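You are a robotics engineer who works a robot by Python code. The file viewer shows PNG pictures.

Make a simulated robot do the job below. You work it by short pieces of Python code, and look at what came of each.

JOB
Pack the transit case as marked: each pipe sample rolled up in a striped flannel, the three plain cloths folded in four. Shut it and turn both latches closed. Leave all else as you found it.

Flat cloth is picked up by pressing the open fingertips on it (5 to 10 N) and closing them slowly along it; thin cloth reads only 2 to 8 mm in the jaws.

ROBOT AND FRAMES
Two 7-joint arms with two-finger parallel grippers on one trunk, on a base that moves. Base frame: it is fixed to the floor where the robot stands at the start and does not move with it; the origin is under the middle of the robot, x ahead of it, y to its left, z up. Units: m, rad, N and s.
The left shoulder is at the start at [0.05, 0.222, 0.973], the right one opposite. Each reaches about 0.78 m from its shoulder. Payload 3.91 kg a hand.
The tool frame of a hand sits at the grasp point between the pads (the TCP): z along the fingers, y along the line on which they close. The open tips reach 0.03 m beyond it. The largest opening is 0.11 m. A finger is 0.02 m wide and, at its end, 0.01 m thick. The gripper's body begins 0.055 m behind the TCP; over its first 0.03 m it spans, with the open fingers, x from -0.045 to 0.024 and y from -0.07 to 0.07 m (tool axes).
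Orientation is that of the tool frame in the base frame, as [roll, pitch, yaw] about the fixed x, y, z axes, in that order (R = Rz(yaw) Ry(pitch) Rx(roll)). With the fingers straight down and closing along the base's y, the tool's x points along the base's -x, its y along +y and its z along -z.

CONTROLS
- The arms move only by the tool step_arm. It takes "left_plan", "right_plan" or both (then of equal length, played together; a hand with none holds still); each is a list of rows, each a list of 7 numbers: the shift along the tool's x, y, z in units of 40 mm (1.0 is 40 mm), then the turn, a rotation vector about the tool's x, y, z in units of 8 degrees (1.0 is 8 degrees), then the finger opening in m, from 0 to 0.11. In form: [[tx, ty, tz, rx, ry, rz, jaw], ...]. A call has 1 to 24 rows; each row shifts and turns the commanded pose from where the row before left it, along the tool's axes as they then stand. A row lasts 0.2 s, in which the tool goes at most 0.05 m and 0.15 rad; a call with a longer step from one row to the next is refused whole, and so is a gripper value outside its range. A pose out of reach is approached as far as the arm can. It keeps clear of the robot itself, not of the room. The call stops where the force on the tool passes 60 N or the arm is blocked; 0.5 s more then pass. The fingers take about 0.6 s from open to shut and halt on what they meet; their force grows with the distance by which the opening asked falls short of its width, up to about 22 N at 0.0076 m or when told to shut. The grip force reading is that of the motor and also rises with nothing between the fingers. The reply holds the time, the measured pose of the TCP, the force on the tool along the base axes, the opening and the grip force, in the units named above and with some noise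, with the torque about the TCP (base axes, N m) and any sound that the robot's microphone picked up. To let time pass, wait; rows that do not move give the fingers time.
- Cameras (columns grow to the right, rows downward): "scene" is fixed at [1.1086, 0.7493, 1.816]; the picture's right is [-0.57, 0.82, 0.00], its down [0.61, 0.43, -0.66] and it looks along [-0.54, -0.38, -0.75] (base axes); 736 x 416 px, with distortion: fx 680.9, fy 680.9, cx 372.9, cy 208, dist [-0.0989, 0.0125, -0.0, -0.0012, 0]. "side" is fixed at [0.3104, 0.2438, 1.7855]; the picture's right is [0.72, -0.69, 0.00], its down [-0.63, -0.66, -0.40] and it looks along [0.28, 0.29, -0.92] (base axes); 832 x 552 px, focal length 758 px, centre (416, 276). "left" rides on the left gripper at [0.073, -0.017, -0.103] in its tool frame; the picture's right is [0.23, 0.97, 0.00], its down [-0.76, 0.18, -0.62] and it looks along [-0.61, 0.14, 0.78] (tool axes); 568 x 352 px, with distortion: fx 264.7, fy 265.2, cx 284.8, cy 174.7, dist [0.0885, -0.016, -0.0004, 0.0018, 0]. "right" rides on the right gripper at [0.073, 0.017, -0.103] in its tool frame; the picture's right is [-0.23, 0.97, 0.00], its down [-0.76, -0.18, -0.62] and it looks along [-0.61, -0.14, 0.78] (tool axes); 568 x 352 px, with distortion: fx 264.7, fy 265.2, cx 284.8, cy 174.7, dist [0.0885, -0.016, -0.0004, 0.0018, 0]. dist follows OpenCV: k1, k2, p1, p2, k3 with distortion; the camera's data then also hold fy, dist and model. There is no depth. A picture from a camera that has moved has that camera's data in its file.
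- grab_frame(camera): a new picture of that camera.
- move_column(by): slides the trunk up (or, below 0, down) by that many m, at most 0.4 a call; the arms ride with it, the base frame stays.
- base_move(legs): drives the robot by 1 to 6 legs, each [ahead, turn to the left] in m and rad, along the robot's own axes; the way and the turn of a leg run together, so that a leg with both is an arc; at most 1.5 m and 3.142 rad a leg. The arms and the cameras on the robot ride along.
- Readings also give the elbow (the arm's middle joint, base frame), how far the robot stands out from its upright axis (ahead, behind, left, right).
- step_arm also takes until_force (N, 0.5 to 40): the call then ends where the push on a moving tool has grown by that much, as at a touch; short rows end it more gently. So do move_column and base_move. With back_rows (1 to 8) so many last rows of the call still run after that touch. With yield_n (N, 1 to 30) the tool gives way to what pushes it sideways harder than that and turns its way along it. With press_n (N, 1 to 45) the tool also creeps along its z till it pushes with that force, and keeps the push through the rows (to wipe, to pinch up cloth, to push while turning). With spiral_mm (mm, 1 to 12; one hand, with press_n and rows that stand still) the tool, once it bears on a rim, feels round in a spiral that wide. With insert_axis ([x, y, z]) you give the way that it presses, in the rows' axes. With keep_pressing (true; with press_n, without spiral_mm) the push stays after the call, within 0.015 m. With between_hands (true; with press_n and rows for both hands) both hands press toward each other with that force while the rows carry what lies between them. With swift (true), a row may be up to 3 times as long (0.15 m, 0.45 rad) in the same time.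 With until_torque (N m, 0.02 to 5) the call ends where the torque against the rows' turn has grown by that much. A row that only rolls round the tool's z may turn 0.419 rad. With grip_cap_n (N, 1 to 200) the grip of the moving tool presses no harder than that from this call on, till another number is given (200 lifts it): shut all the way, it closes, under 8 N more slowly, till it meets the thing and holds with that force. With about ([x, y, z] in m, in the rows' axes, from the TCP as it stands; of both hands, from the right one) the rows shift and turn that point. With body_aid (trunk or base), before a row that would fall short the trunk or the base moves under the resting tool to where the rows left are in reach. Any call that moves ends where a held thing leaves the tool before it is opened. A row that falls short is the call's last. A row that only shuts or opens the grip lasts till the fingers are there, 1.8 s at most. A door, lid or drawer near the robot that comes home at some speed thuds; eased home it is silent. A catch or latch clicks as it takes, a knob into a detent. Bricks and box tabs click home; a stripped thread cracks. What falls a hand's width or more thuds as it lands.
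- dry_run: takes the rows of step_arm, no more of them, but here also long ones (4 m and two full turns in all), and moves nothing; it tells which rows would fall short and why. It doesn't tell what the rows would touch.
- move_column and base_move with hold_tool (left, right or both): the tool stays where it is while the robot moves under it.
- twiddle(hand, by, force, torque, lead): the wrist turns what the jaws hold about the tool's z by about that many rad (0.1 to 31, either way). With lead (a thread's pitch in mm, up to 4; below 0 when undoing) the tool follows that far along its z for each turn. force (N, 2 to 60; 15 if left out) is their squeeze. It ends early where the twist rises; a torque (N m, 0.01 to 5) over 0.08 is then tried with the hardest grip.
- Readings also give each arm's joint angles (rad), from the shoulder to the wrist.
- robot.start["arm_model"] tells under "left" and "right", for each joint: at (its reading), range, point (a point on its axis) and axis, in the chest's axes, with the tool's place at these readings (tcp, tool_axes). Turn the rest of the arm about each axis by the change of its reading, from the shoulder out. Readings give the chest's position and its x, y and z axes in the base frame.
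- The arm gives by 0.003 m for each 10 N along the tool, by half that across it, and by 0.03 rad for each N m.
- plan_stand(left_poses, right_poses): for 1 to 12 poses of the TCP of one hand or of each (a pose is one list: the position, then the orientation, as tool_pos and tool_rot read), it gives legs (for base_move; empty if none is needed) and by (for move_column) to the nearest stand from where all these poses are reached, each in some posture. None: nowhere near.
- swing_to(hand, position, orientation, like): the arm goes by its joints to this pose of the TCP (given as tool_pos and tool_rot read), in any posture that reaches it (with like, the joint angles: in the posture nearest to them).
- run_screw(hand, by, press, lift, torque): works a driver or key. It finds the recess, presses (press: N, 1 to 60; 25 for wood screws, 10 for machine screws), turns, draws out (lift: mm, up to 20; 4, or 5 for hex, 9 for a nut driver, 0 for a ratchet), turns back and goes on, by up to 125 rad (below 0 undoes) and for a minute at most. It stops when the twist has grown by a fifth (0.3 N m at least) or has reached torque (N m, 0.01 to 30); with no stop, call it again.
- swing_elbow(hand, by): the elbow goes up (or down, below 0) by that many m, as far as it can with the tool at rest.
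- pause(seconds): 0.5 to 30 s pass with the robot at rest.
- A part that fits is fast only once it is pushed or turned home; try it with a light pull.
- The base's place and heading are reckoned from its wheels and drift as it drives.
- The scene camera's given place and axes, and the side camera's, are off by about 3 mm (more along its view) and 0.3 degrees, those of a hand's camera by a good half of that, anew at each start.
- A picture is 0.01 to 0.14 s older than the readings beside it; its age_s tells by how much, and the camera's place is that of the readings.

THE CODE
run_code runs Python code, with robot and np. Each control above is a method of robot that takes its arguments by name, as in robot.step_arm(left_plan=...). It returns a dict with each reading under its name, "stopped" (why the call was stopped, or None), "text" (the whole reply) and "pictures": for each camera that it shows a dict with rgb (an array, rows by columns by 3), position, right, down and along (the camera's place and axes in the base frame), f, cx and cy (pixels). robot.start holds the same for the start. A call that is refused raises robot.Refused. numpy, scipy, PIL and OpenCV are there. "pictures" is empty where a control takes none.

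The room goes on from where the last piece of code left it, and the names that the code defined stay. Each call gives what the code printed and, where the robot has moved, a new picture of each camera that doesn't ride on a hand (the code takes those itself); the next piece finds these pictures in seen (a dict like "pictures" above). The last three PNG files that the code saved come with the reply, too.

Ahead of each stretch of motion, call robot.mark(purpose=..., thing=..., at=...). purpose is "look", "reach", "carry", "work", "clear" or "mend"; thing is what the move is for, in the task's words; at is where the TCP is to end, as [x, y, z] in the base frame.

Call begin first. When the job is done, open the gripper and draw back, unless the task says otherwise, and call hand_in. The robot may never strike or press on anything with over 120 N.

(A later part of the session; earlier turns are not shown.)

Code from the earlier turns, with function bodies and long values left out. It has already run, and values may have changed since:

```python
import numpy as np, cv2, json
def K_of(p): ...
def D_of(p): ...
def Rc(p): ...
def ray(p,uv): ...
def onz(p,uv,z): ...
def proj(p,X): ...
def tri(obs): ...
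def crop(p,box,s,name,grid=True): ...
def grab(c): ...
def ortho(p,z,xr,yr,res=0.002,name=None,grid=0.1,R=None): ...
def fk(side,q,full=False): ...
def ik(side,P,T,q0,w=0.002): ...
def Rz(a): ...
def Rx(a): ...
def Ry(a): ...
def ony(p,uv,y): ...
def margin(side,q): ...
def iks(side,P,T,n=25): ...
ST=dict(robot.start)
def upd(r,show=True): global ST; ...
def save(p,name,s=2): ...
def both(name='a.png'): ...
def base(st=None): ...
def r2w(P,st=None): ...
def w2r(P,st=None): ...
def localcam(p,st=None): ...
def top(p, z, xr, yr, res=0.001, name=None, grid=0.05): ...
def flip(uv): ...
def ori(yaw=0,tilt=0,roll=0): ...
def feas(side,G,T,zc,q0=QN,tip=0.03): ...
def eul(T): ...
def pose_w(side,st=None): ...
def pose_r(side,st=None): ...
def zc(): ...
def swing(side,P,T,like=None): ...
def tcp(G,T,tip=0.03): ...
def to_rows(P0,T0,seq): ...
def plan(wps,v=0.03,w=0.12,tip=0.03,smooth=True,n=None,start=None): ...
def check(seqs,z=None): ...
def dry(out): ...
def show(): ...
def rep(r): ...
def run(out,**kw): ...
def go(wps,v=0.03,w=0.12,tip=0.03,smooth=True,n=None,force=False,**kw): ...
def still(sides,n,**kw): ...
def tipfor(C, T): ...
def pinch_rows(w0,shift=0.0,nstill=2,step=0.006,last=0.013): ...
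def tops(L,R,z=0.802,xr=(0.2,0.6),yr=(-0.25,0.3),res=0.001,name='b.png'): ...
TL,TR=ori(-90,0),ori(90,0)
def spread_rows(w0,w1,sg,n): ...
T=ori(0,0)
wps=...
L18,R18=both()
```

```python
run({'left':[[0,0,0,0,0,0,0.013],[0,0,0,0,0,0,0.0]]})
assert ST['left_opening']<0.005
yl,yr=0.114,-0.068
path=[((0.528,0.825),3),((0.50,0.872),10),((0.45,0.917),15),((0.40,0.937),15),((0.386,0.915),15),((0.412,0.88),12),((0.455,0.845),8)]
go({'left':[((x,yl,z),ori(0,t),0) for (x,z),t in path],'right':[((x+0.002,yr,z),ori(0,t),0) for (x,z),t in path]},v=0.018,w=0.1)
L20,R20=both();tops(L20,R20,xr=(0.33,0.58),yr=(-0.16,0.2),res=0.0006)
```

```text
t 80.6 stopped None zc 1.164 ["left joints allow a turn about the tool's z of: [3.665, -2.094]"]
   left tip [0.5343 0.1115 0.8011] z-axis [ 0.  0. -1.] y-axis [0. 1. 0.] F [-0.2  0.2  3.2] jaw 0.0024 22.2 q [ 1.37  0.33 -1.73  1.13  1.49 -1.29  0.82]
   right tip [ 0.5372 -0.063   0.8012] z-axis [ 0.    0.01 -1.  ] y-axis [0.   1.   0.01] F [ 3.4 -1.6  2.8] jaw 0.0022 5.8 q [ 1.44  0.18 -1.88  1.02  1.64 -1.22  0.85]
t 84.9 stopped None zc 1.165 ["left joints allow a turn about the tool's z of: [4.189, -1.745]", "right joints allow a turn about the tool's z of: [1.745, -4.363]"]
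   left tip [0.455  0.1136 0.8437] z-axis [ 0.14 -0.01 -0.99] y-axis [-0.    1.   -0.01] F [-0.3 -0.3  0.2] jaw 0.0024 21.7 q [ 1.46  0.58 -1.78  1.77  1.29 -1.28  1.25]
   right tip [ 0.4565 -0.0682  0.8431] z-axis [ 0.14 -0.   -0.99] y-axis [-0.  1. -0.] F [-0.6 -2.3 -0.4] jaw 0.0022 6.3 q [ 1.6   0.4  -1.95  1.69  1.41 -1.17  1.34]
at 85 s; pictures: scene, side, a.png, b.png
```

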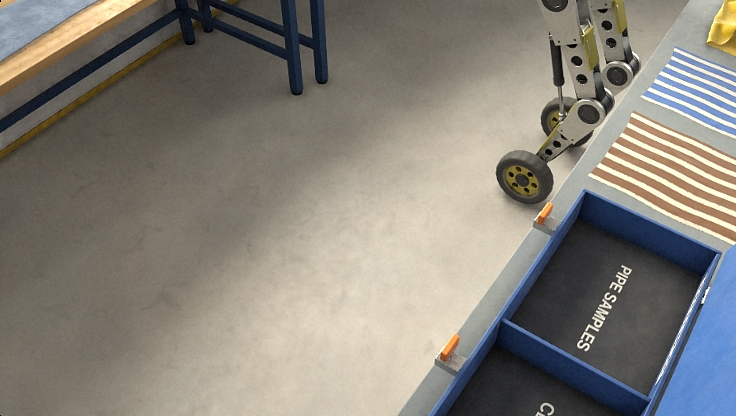

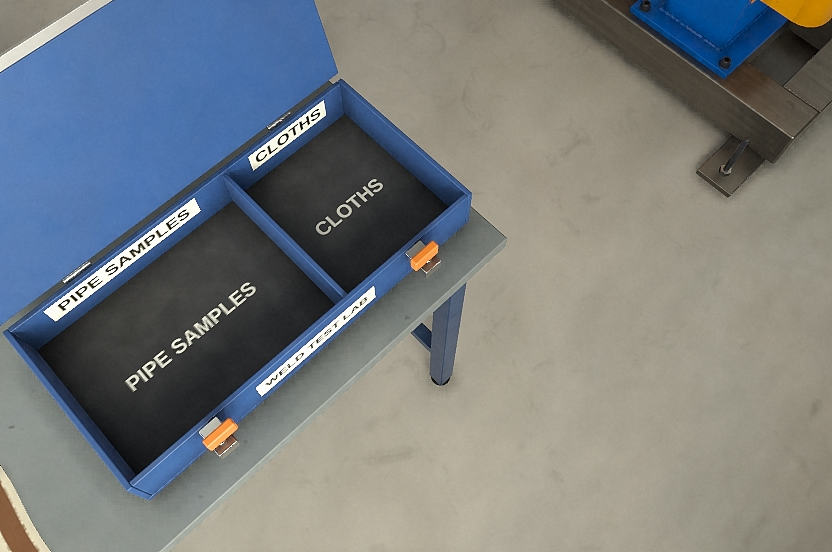

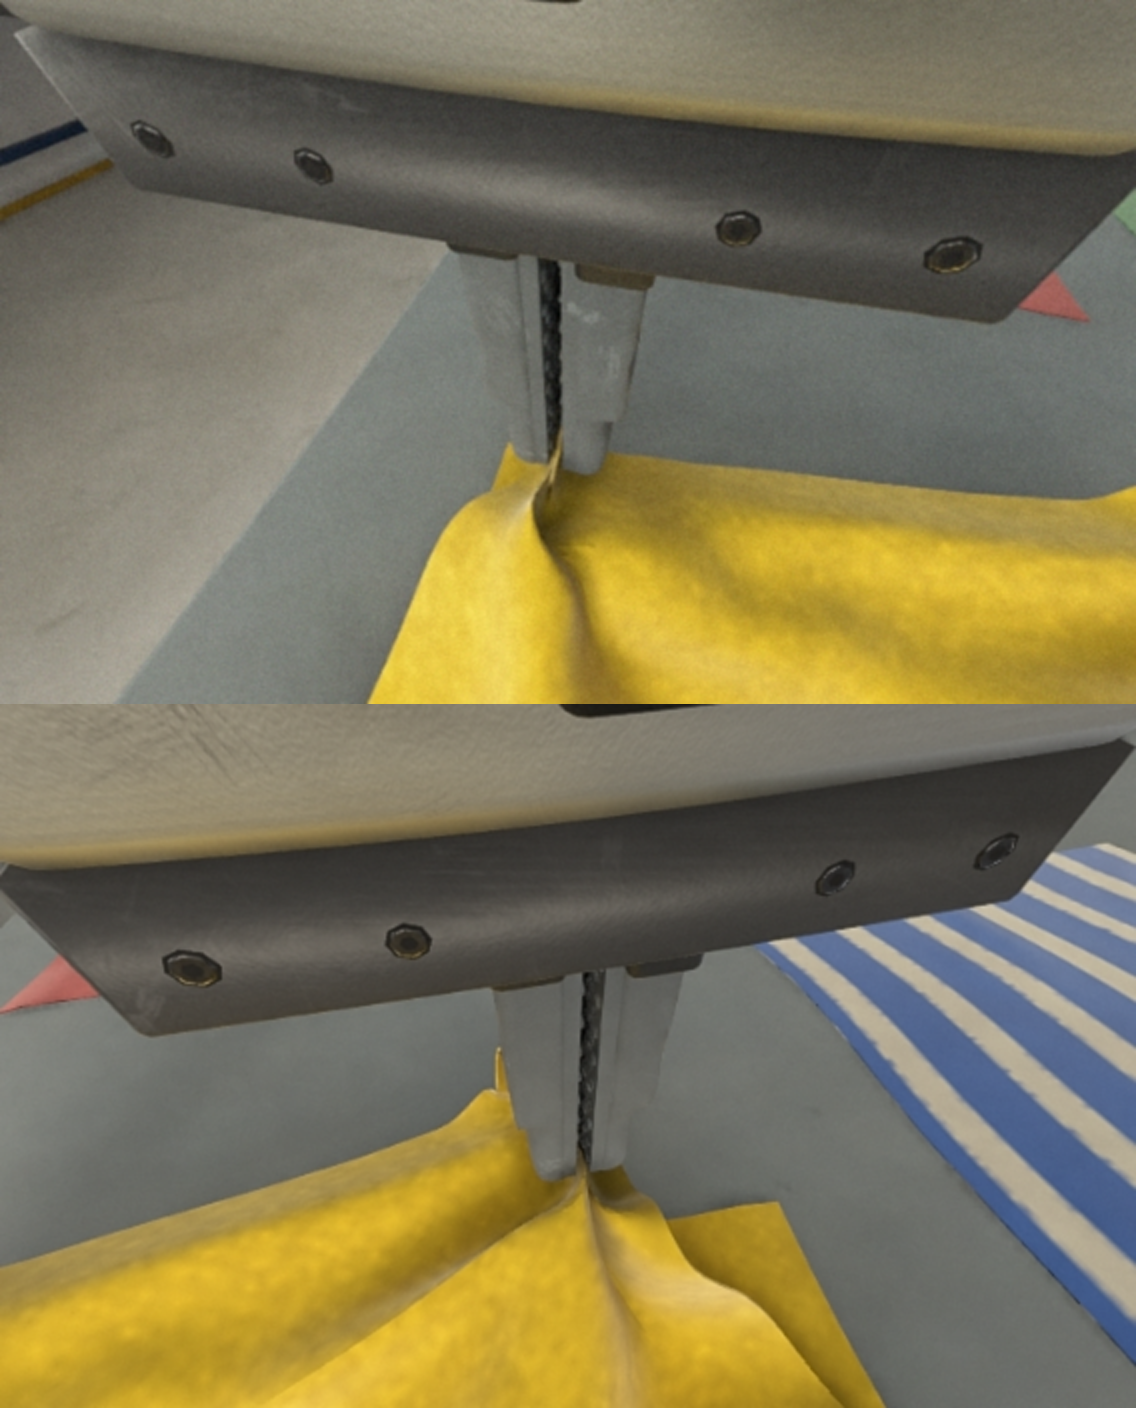

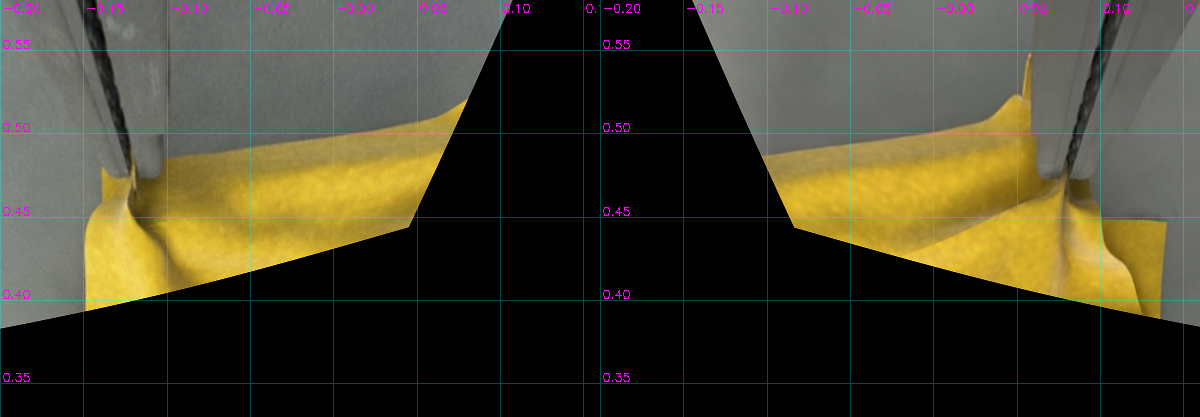

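```python
crop(seen['scene'],(676,0,736,60),12,'c.png')
yl,yr=0.108,-0.076
path=[((0.425,0.875),12),((0.39,0.898),18),((0.358,0.895),20),((0.348,0.878),20)]
go({'left':[((x,yl,z),ori(0,t),0) for (x,z),t in path],'right':[((x-0.004,yr,z-0.004),ori(0,t),0) for (x,z),t in path]},v=0.015,w=0.1)
L21,R21=both();tops(L21,R21,xr=(0.28,0.53),yr=(-0.16,0.2),res=0.0006)
```

```text
t 87.6 stopped None zc 1.162 ["left joints allow a turn about the tool's z of: [5.236, -1.745]", "right joints allow a turn about the tool's z of: [1.571, -5.411]"]
   left tip [0.348  0.1078 0.8781] z-axis [ 0.34  0.   -0.94] y-axis [0. 1. 0.] F [-0.5  0.9  2.2] jaw 0.0024 21.8 q [ 1.52  0.65 -1.85  2.35  0.98 -1.45  1.78]
   right tip [ 0.3443 -0.0756  0.8743] z-axis [ 0.34 -0.   -0.94] y-axis [ 0.  1. -0.] F [ 2.7 -0.9 -0.9] jaw 0.0022 6.0 q [ 1.69  0.46 -2.01  2.3   1.04 -1.33  1.96]
at 88 s; pictures: scene, side, c.png, a.png, b.png
```

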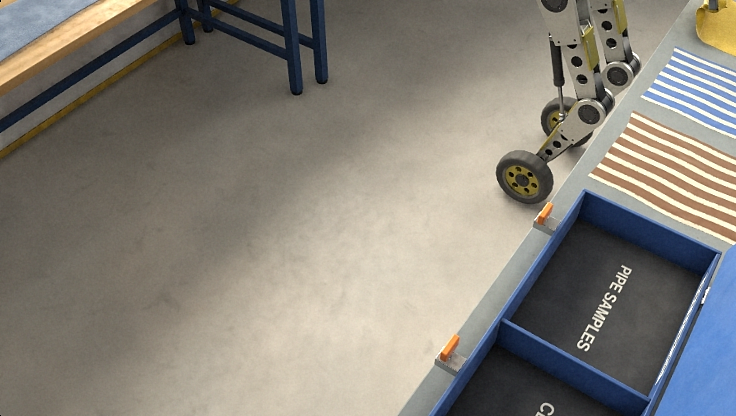

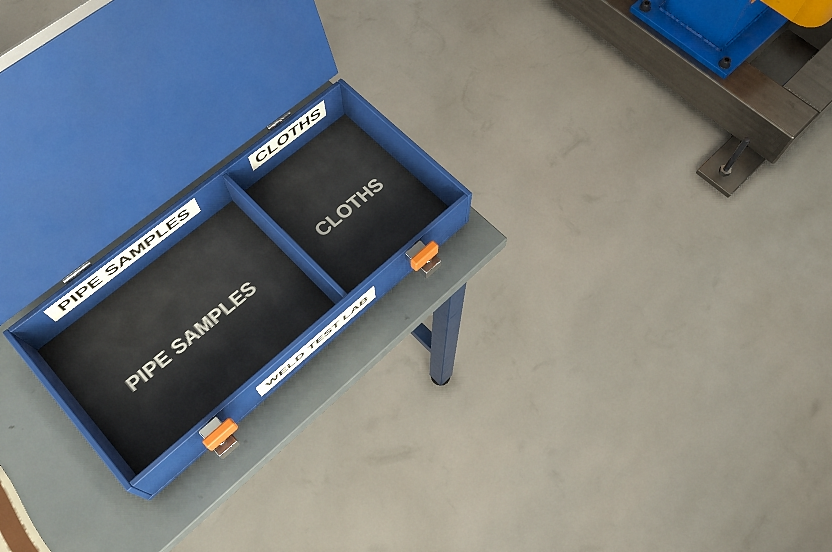

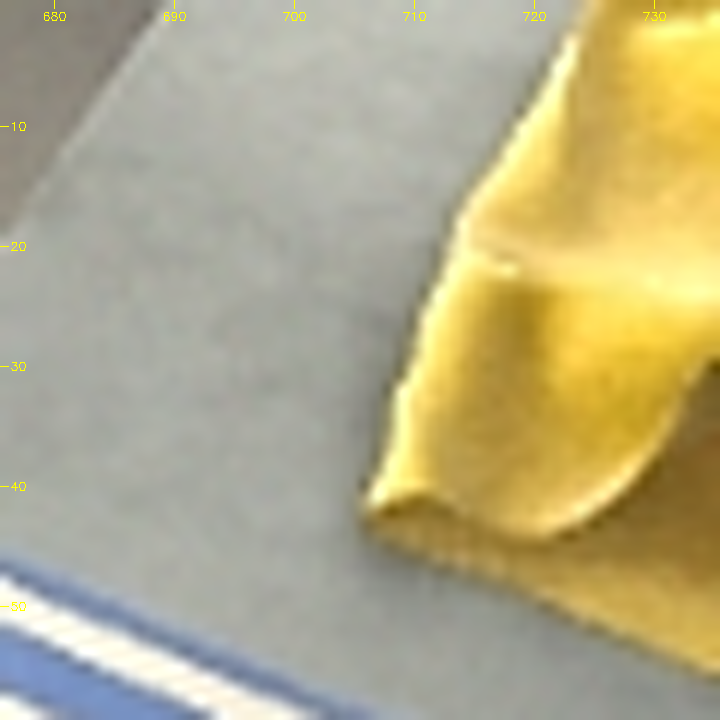

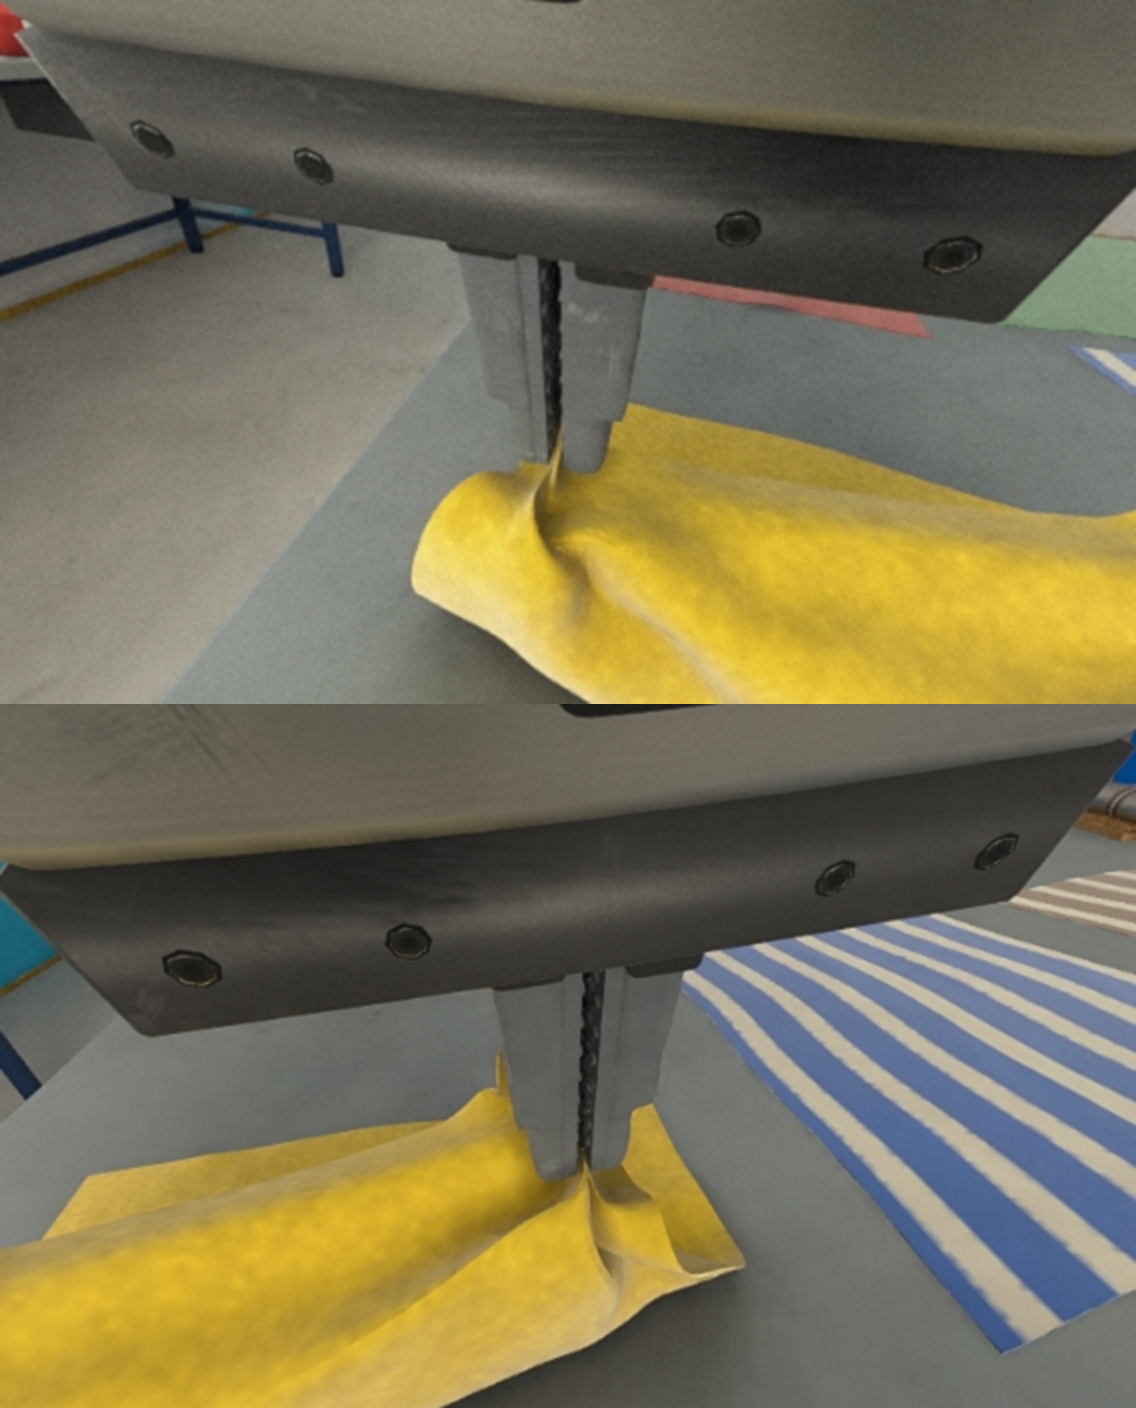

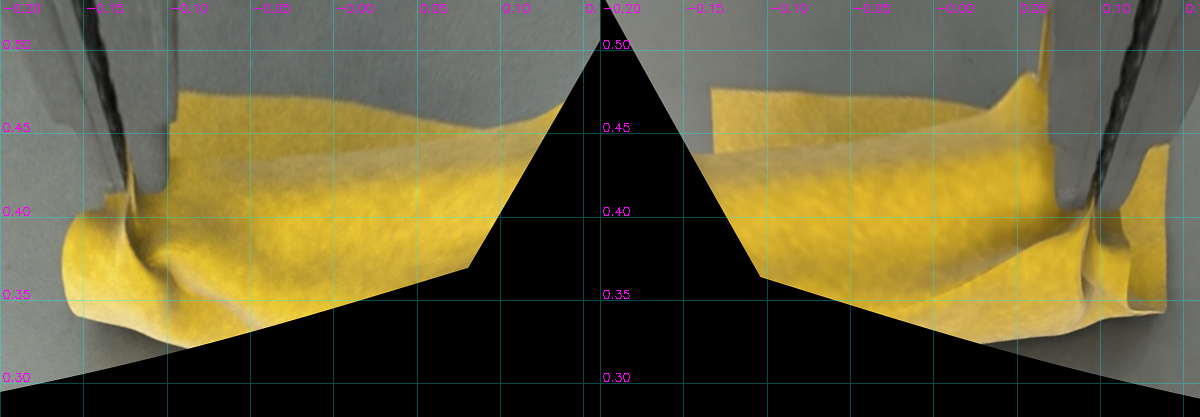

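```python
crop(seen['scene'],(676,0,736,60),12,'c.png')
go({'left':[((0.345,0.102,0.868),ori(-3,15),0),((0.36,0.099,0.85),ori(-5,12),0),((0.41,0.096,0.835),ori(-6,8),0)],
    'right':[((0.318,-0.081,0.868),ori(-3,15),0),((0.322,-0.083,0.848),ori(-5,12),0),((0.372,-0.085,0.832),ori(-6,8),0)]},v=0.013,w=0.1)
L22,R22=both();tops(L22,R22,xr=(0.28,0.53),yr=(-0.16,0.2),res=0.0006)
```

```text
t 89.7 stopped None zc 1.165 ["left joints allow a turn about the tool's z of: [4.363, -1.745]", "right joints allow a turn about the tool's z of: [1.396, -4.887]"]
   left tip [0.4111 0.0965 0.8345] z-axis [ 0.14 -0.01 -0.99] y-axis [0.1  0.99 0.  ] F [-1.4 -0.9 -0.3] jaw 0.0024 22.0 q [ 1.46  0.57 -1.82  1.92  1.23 -1.28  1.32]
   right tip [ 0.372  -0.0854  0.8313] z-axis [ 0.14 -0.01 -0.99] y-axis [0.1 1.  0. ] F [ 1.8 -0.7 -1.3] jaw 0.0022 6.8 q [ 1.61  0.49 -2.03  2.04  1.24 -1.18  1.73]
at 90 s; pictures: scene, side, c.png, a.png, b.png
```

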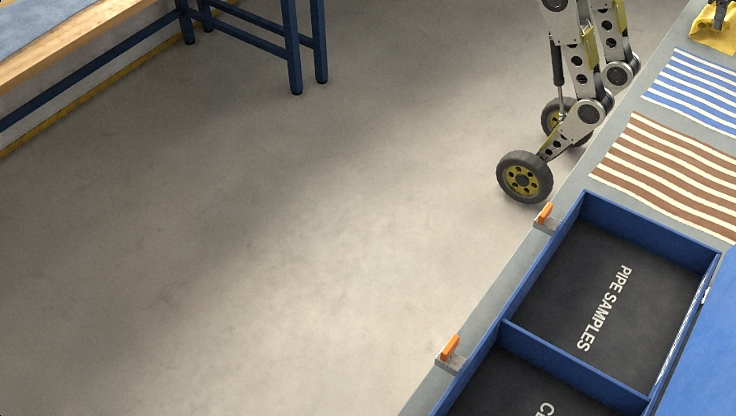

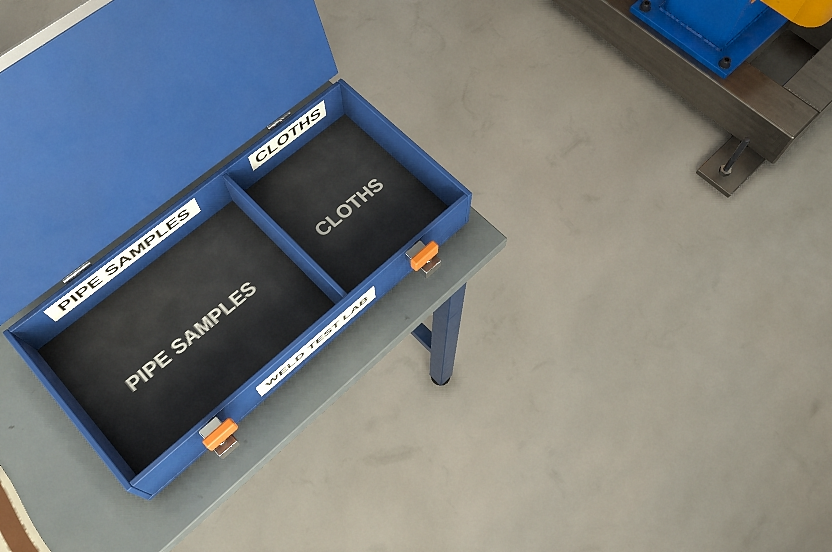

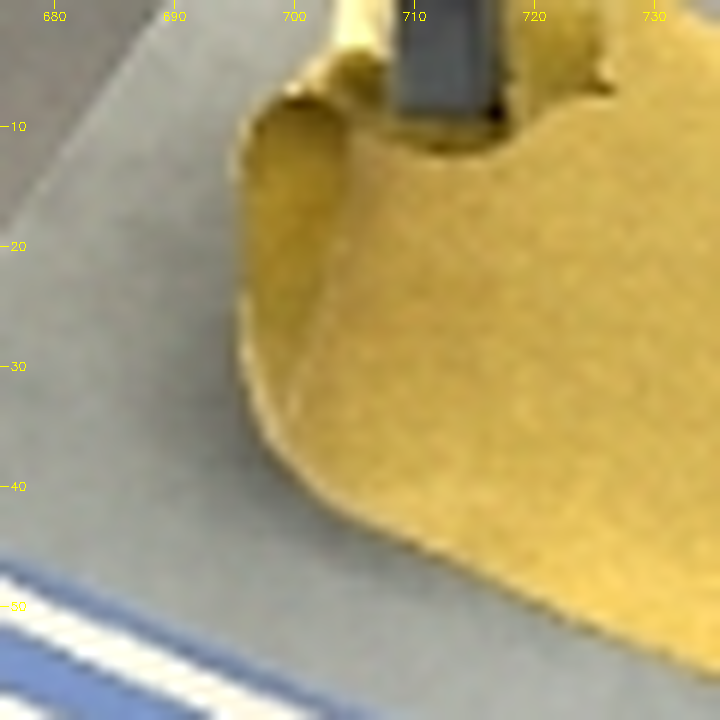

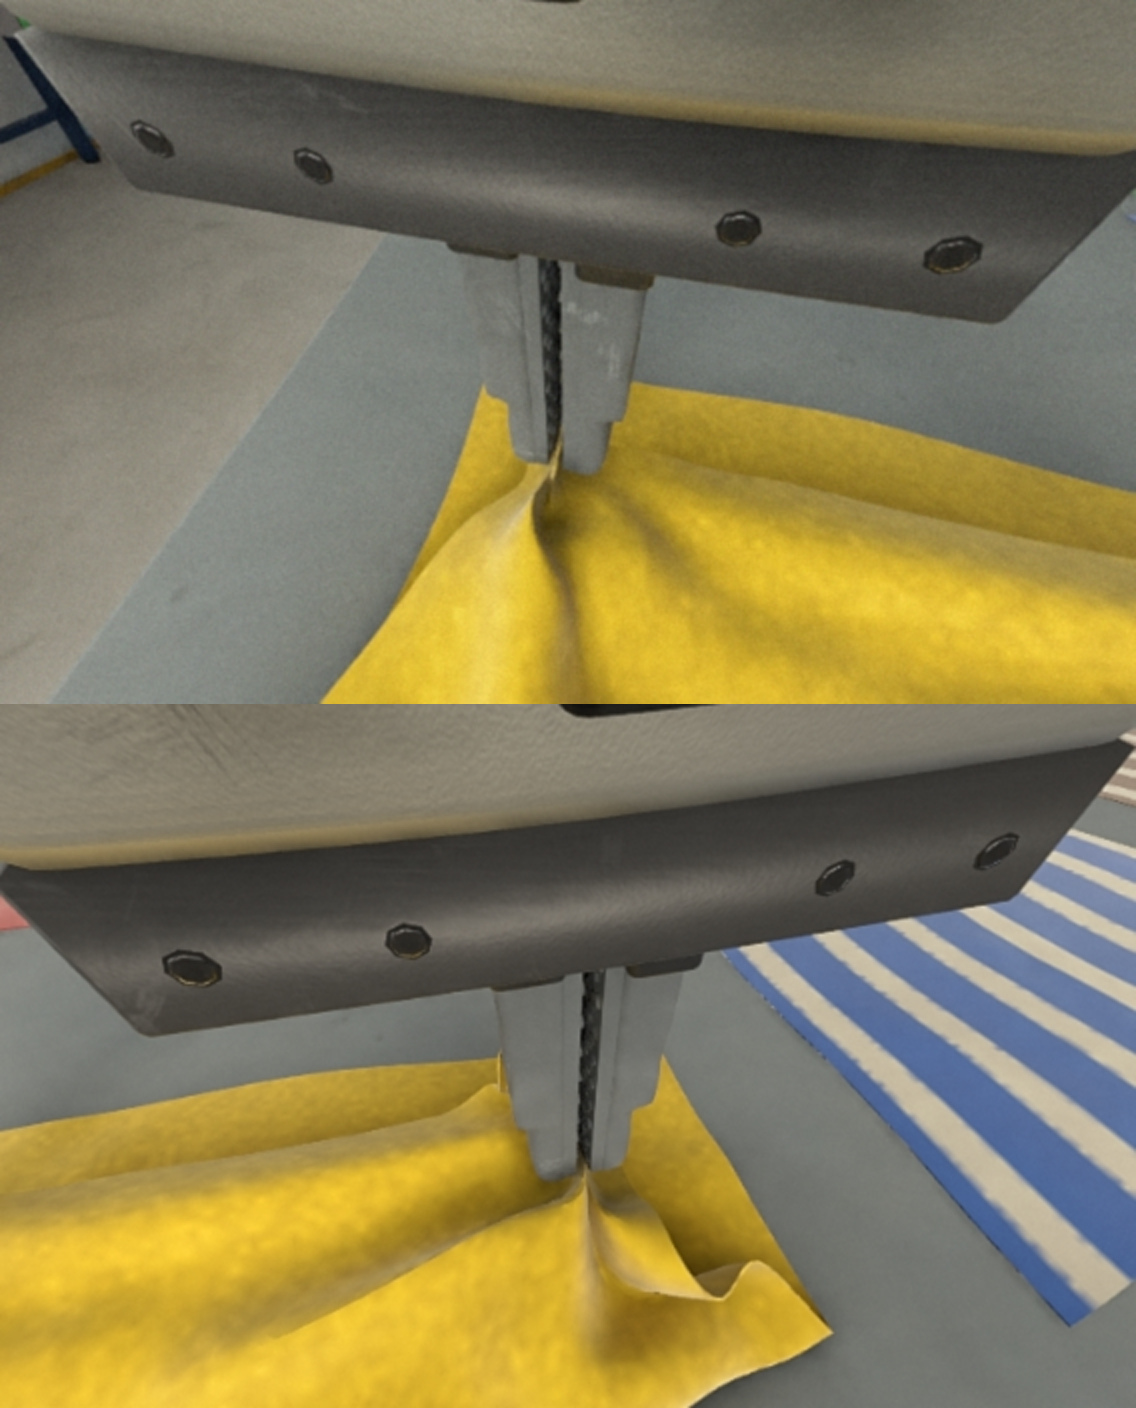

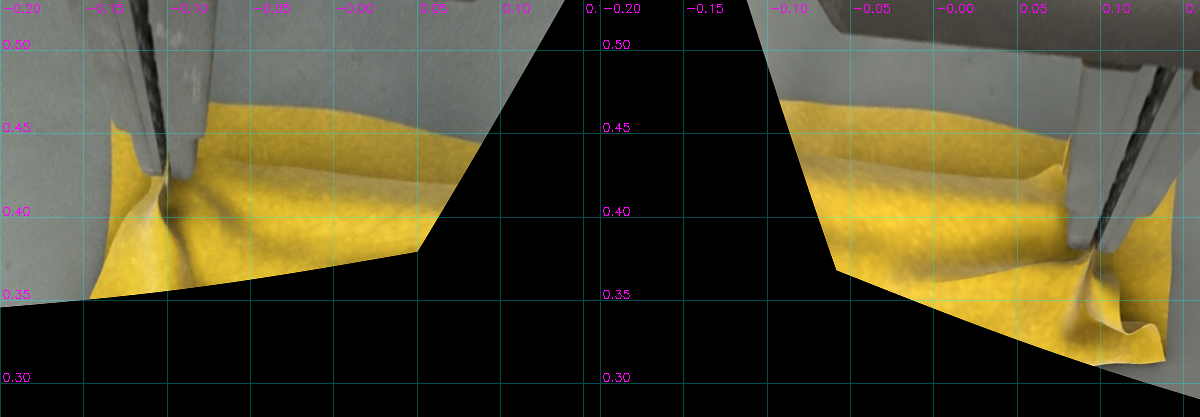

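```python
T6=ori(-6,0)
go({'left':[((0.445,0.097,0.82),ori(-6,4),0),((0.455,0.097,0.804),T6,0)],
    'right':[((0.403,-0.086,0.82),ori(-6,4),0),((0.412,-0.087,0.804),T6,0)]},v=0.012,w=0.1)
def unpinch(sg,w=0.04,n=5):
    return [[0,sg*(w/n)/2/0.04,0,0,0,0,w*(i+1)/n+0.004] for i in range(n)]
run({'left':unpinch(0.9),'right':unpinch(-0.9)})
robot.mark(purpose='clear',thing='yellow plain cloth, first fold',at=r2w([0.38,0.12,0.93]).tolist())
go({'left':[((0.455,0.116,0.835),T6),((0.385,0.12,0.90),ori(0,0))],'right':[((0.412,-0.106,0.835),T6),((0.355,-0.11,0.90),ori(0,0))]},v=0.03)
L23,R23=both();tops(L23,R23,xr=(0.28,0.53),yr=(-0.18,0.18),res=0.0006)
```

```text
t 91.6 stopped None zc 1.165 ["left joints allow a turn about the tool's z of: [4.014, -1.92]", "right joints allow a turn about the tool's z of: [1.571, -4.363]"]
   left tip [0.4533 0.0968 0.8047] z-axis [ 0. -0. -1.] y-axis [ 0.1   0.99 -0.  ] F [-1.3 -1.6  1.1] jaw 0.0024 21.9 q [ 1.41  0.46 -1.81  1.57  1.42 -1.26  1.04]
   right tip [ 0.4118 -0.0861  0.8047] z-axis [ 0.  0. -1.] y-axis [0.1  0.99 0.  ] F [ 1.8 -2.4  0.7] jaw 0.0022 6.6 q [ 1.53  0.45 -1.99  1.74  1.45 -1.15  1.42]
t 92.9 stopped None zc 1.165 ["left joints allow a turn about the tool's z of: [4.014, -1.92]", "right joints allow a turn about the tool's z of: [1.571, -4.363]"]
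   left tip [0.4555 0.1151 0.8047] z-axis [ 0. -0. -1.] y-axis [ 0.1   0.99 -0.  ] F [ 0.5 -2.  -0.5] jaw 0.0445 0.1 q [ 1.41  0.51 -1.81  1.58  1.42 -1.25  1.01]
   right tip [ 0.4103 -0.1048  0.8047] z-axis [ 0.01  0.   -1.  ] y-axis [0.1  0.99 0.  ] F [ 2.6  0.7 -1.2] jaw 0.0443 0.1 q [ 1.53  0.51 -2.    1.77  1.44 -1.14  1.4 ]
t 94.4 stopped None zc 1.165 ["left joints allow a turn about the tool's z of: [4.189, -1.571]", "right joints allow a turn about the tool's z of: [1.571, -4.363]"]
   left tip [0.3858 0.1205 0.8997] z-axis [-0.  0. -1.] y-axis [0. 1. 0.] F [ 1.3 -1.4  0.5] jaw 0.0445 0.0 q [ 1.59  0.67 -1.74  1.99  1.52 -1.42  1.32]
   right tip [ 0.3549 -0.11    0.8999] z-axis [-0.   -0.01 -1.  ] y-axis [ 0.01  1.   -0.01] F [ 2.  -0.3 -3.4] jaw 0.0443 0.0 q [ 1.75  0.62 -1.93  2.1   1.57 -1.28  1.45]
at 94 s; pictures: scene, side, a.png, b.png
```

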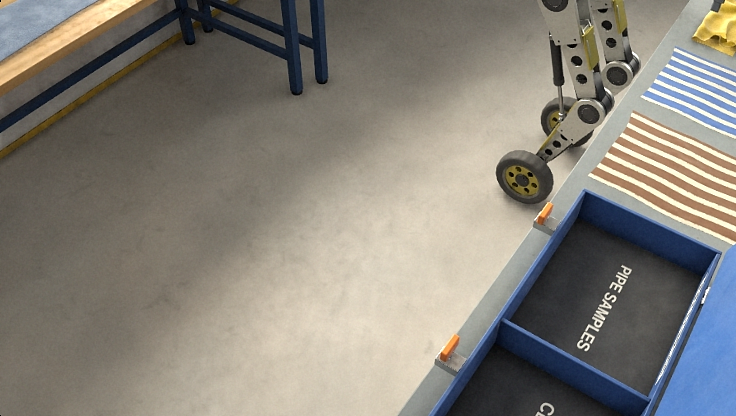

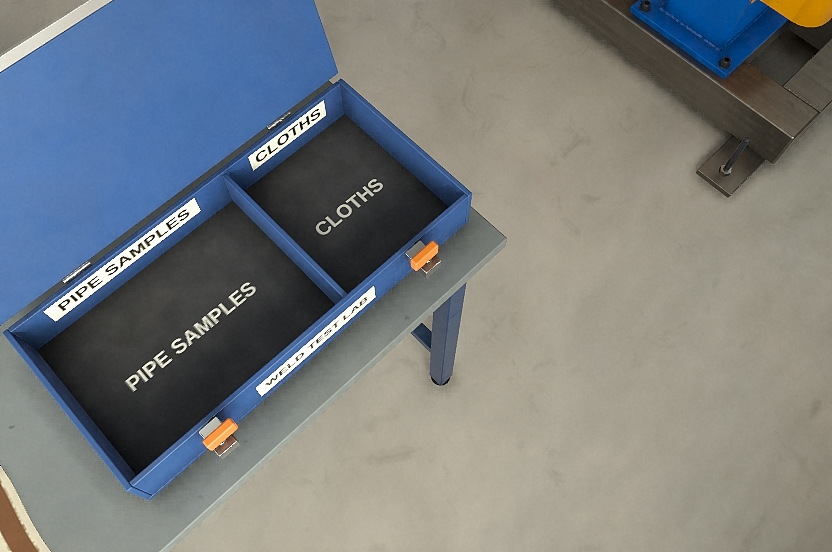

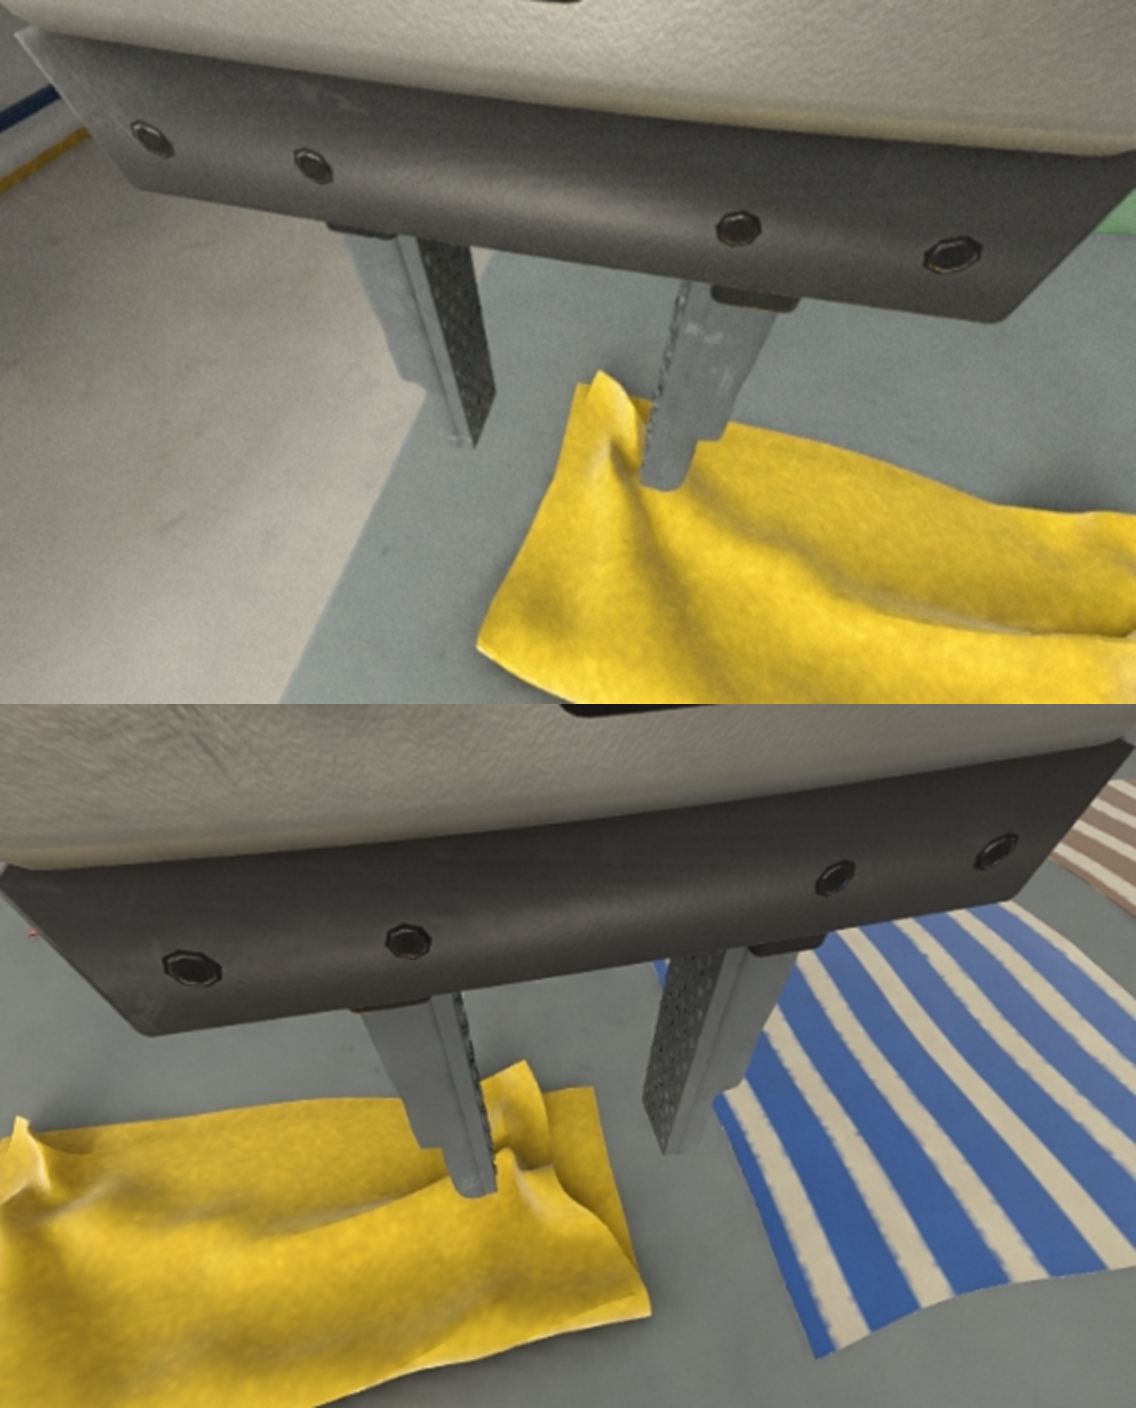

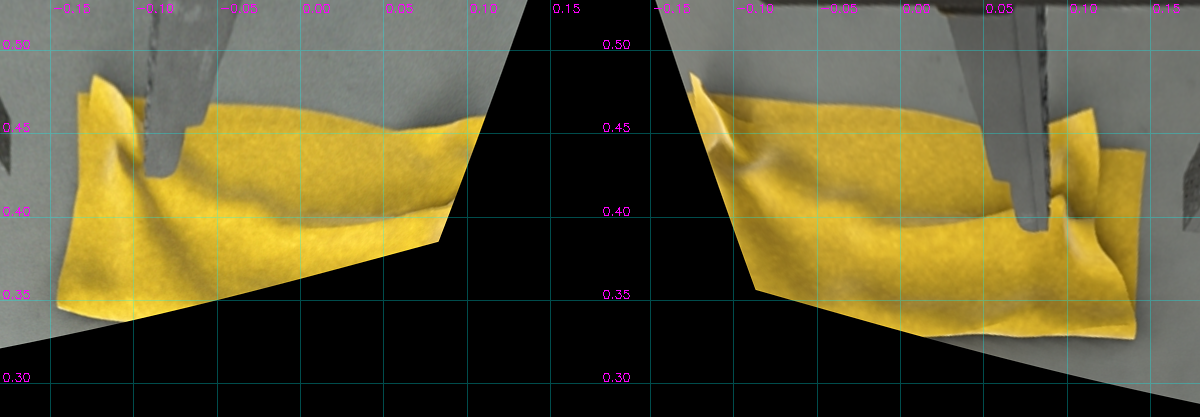

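```python
from scipy.spatial import cKDTree
def boxpts(x,y,z,d=0.008):
    g=[np.linspace(a,b,max(2,int((b-a)/d)+1)) for a,b in (x,y,z)]
    P=np.array(np.meshgrid(*g)).reshape(3,-1).T
    m=np.zeros(len(P),bool)
    for i,(a,b) in enumerate((x,y,z)): m|=np.isclose(P[:,i],a)|np.isclose(P[:,i],b)
    return P[m]
def handpts(side,jaw):
    cy=-0.017 if side=='left' else 0.017
    return np.vstack([boxpts((-.045,.024),(-.07,.07),(-.085,-.055)),boxpts((-.062,.035),(-.03,.03),(-.125,-.085)),boxpts((-.035,.035),(-.065,.065),(-.125,-.085)),
      boxpts((.035,.095),(cy-.025,cy+.025),(-.135,-.088)),boxpts((-.045,.045),(-.045,.045),(-.24,-.125)),
      boxpts((-.01,.01),(jaw/2,jaw/2+.014),(-.055,.03)),boxpts((-.01,.01),(-jaw/2-.014,-jaw/2),(-.055,.03))])
def hand_gap(seqs):
    g=[]
    for (P,T,j),(Q,U,k) in zip(seqs['left'],seqs['right']):
        g.append(cKDTree(handpts('left',j)@T.T+P).query(handpts('right',k)@U.T+Q)[0].min())
    return np.round(g,3)
TN,TF=ori(-4,15),ori(176,15)
wps={'left':[((0.35,0.10,0.89),ori(-2,8),0.04),((0.335,0.05,0.87),TN,0.04),(tipfor((0.335,0.002,0.84),TN),TN,0.04)],
     'right':[((0.44,-0.11,0.89),ori(88,5),0.04),((0.465,-0.055,0.875),ori(155,13),0.04),(tipfor((0.457,-0.006,0.84),TF),TF,0.04)]}
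out,seqs=plan(wps,v=0.03,w=0.145);print(len(out['left']),check(seqs),hand_gap(seqs));print(dry(out))
```

```text
22 {'left': (np.float64(0.0), np.float64(0.26), array([ 1.44,  0.26, -1.85,  2.04,  1.05, -1.41,  1.8 ])), 'right': (np.float64(0.0), np.float64(0.46), array([ 1.46,  0.12, -1.78,  1.15,  1.79, -1.44, -2.08]))} [0.085 0.081 0.077 0.076 0.075 0.076 0.078 0.082 0.087 0.092 0.093 0.096 0.098 0.099 0.098 0.097 0.095 0.093 0.09  0.08  0.059 0.043]
every row is in reach
at 94 s; pictures: scene, side
```

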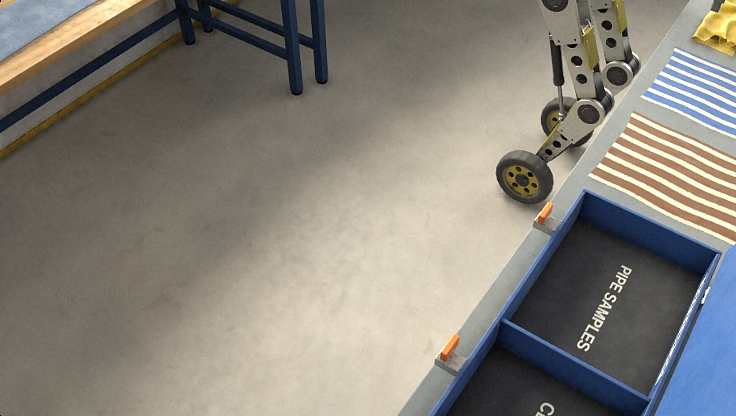

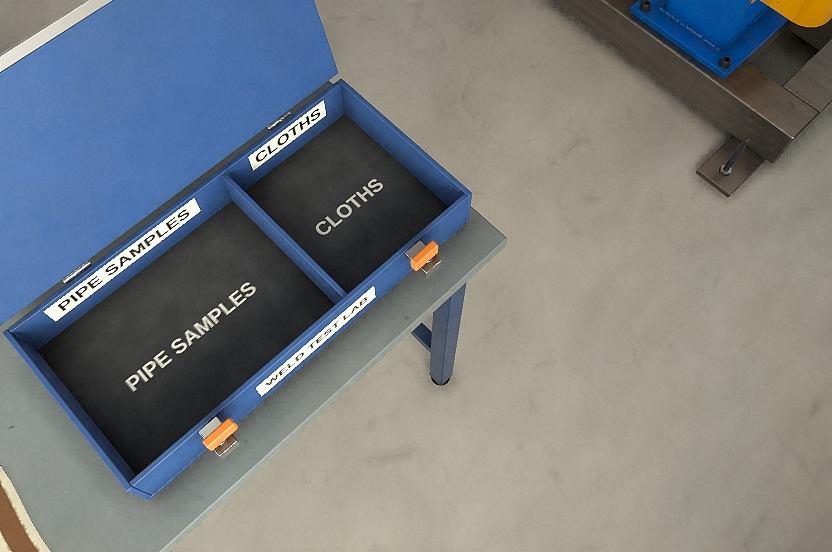

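```python
robot.mark(purpose='reach',thing='yellow plain cloth, middle line',at=r2w([0.34,0.0,0.83]).tolist())
run(out)
L24,R24=both();tops(L24,R24,xr=(0.28,0.53),yr=(-0.18,0.18),res=0.0006)
```

```text
t 99.2 stopped None zc 1.163 ["left joints allow a turn about the tool's z of: [5.061, -1.745]", "right joints allow a turn about the tool's z of: [5.411, -0.873]"]
   left tip [0.3445 0.0005 0.8426] z-axis [ 0.25 -0.02 -0.97] y-axis [ 0.06  1.   -0.  ] F [-0.7 -0.3  0. ] jaw 0.0414 0.0 q [ 1.44  0.26 -1.84  2.04  1.06 -1.41  1.81]
   right tip [ 0.4468 -0.0047  0.8437] z-axis [-0.26  0.02 -0.97] y-axis [-0.06 -1.   -0.  ] F [ 1.  -2.7 -1.3] jaw 0.0413 0.0 q [ 1.46  0.13 -1.78  1.16  1.8  -1.44 -2.08]
at 99 s; pictures: scene, side, a.png, b.png
```

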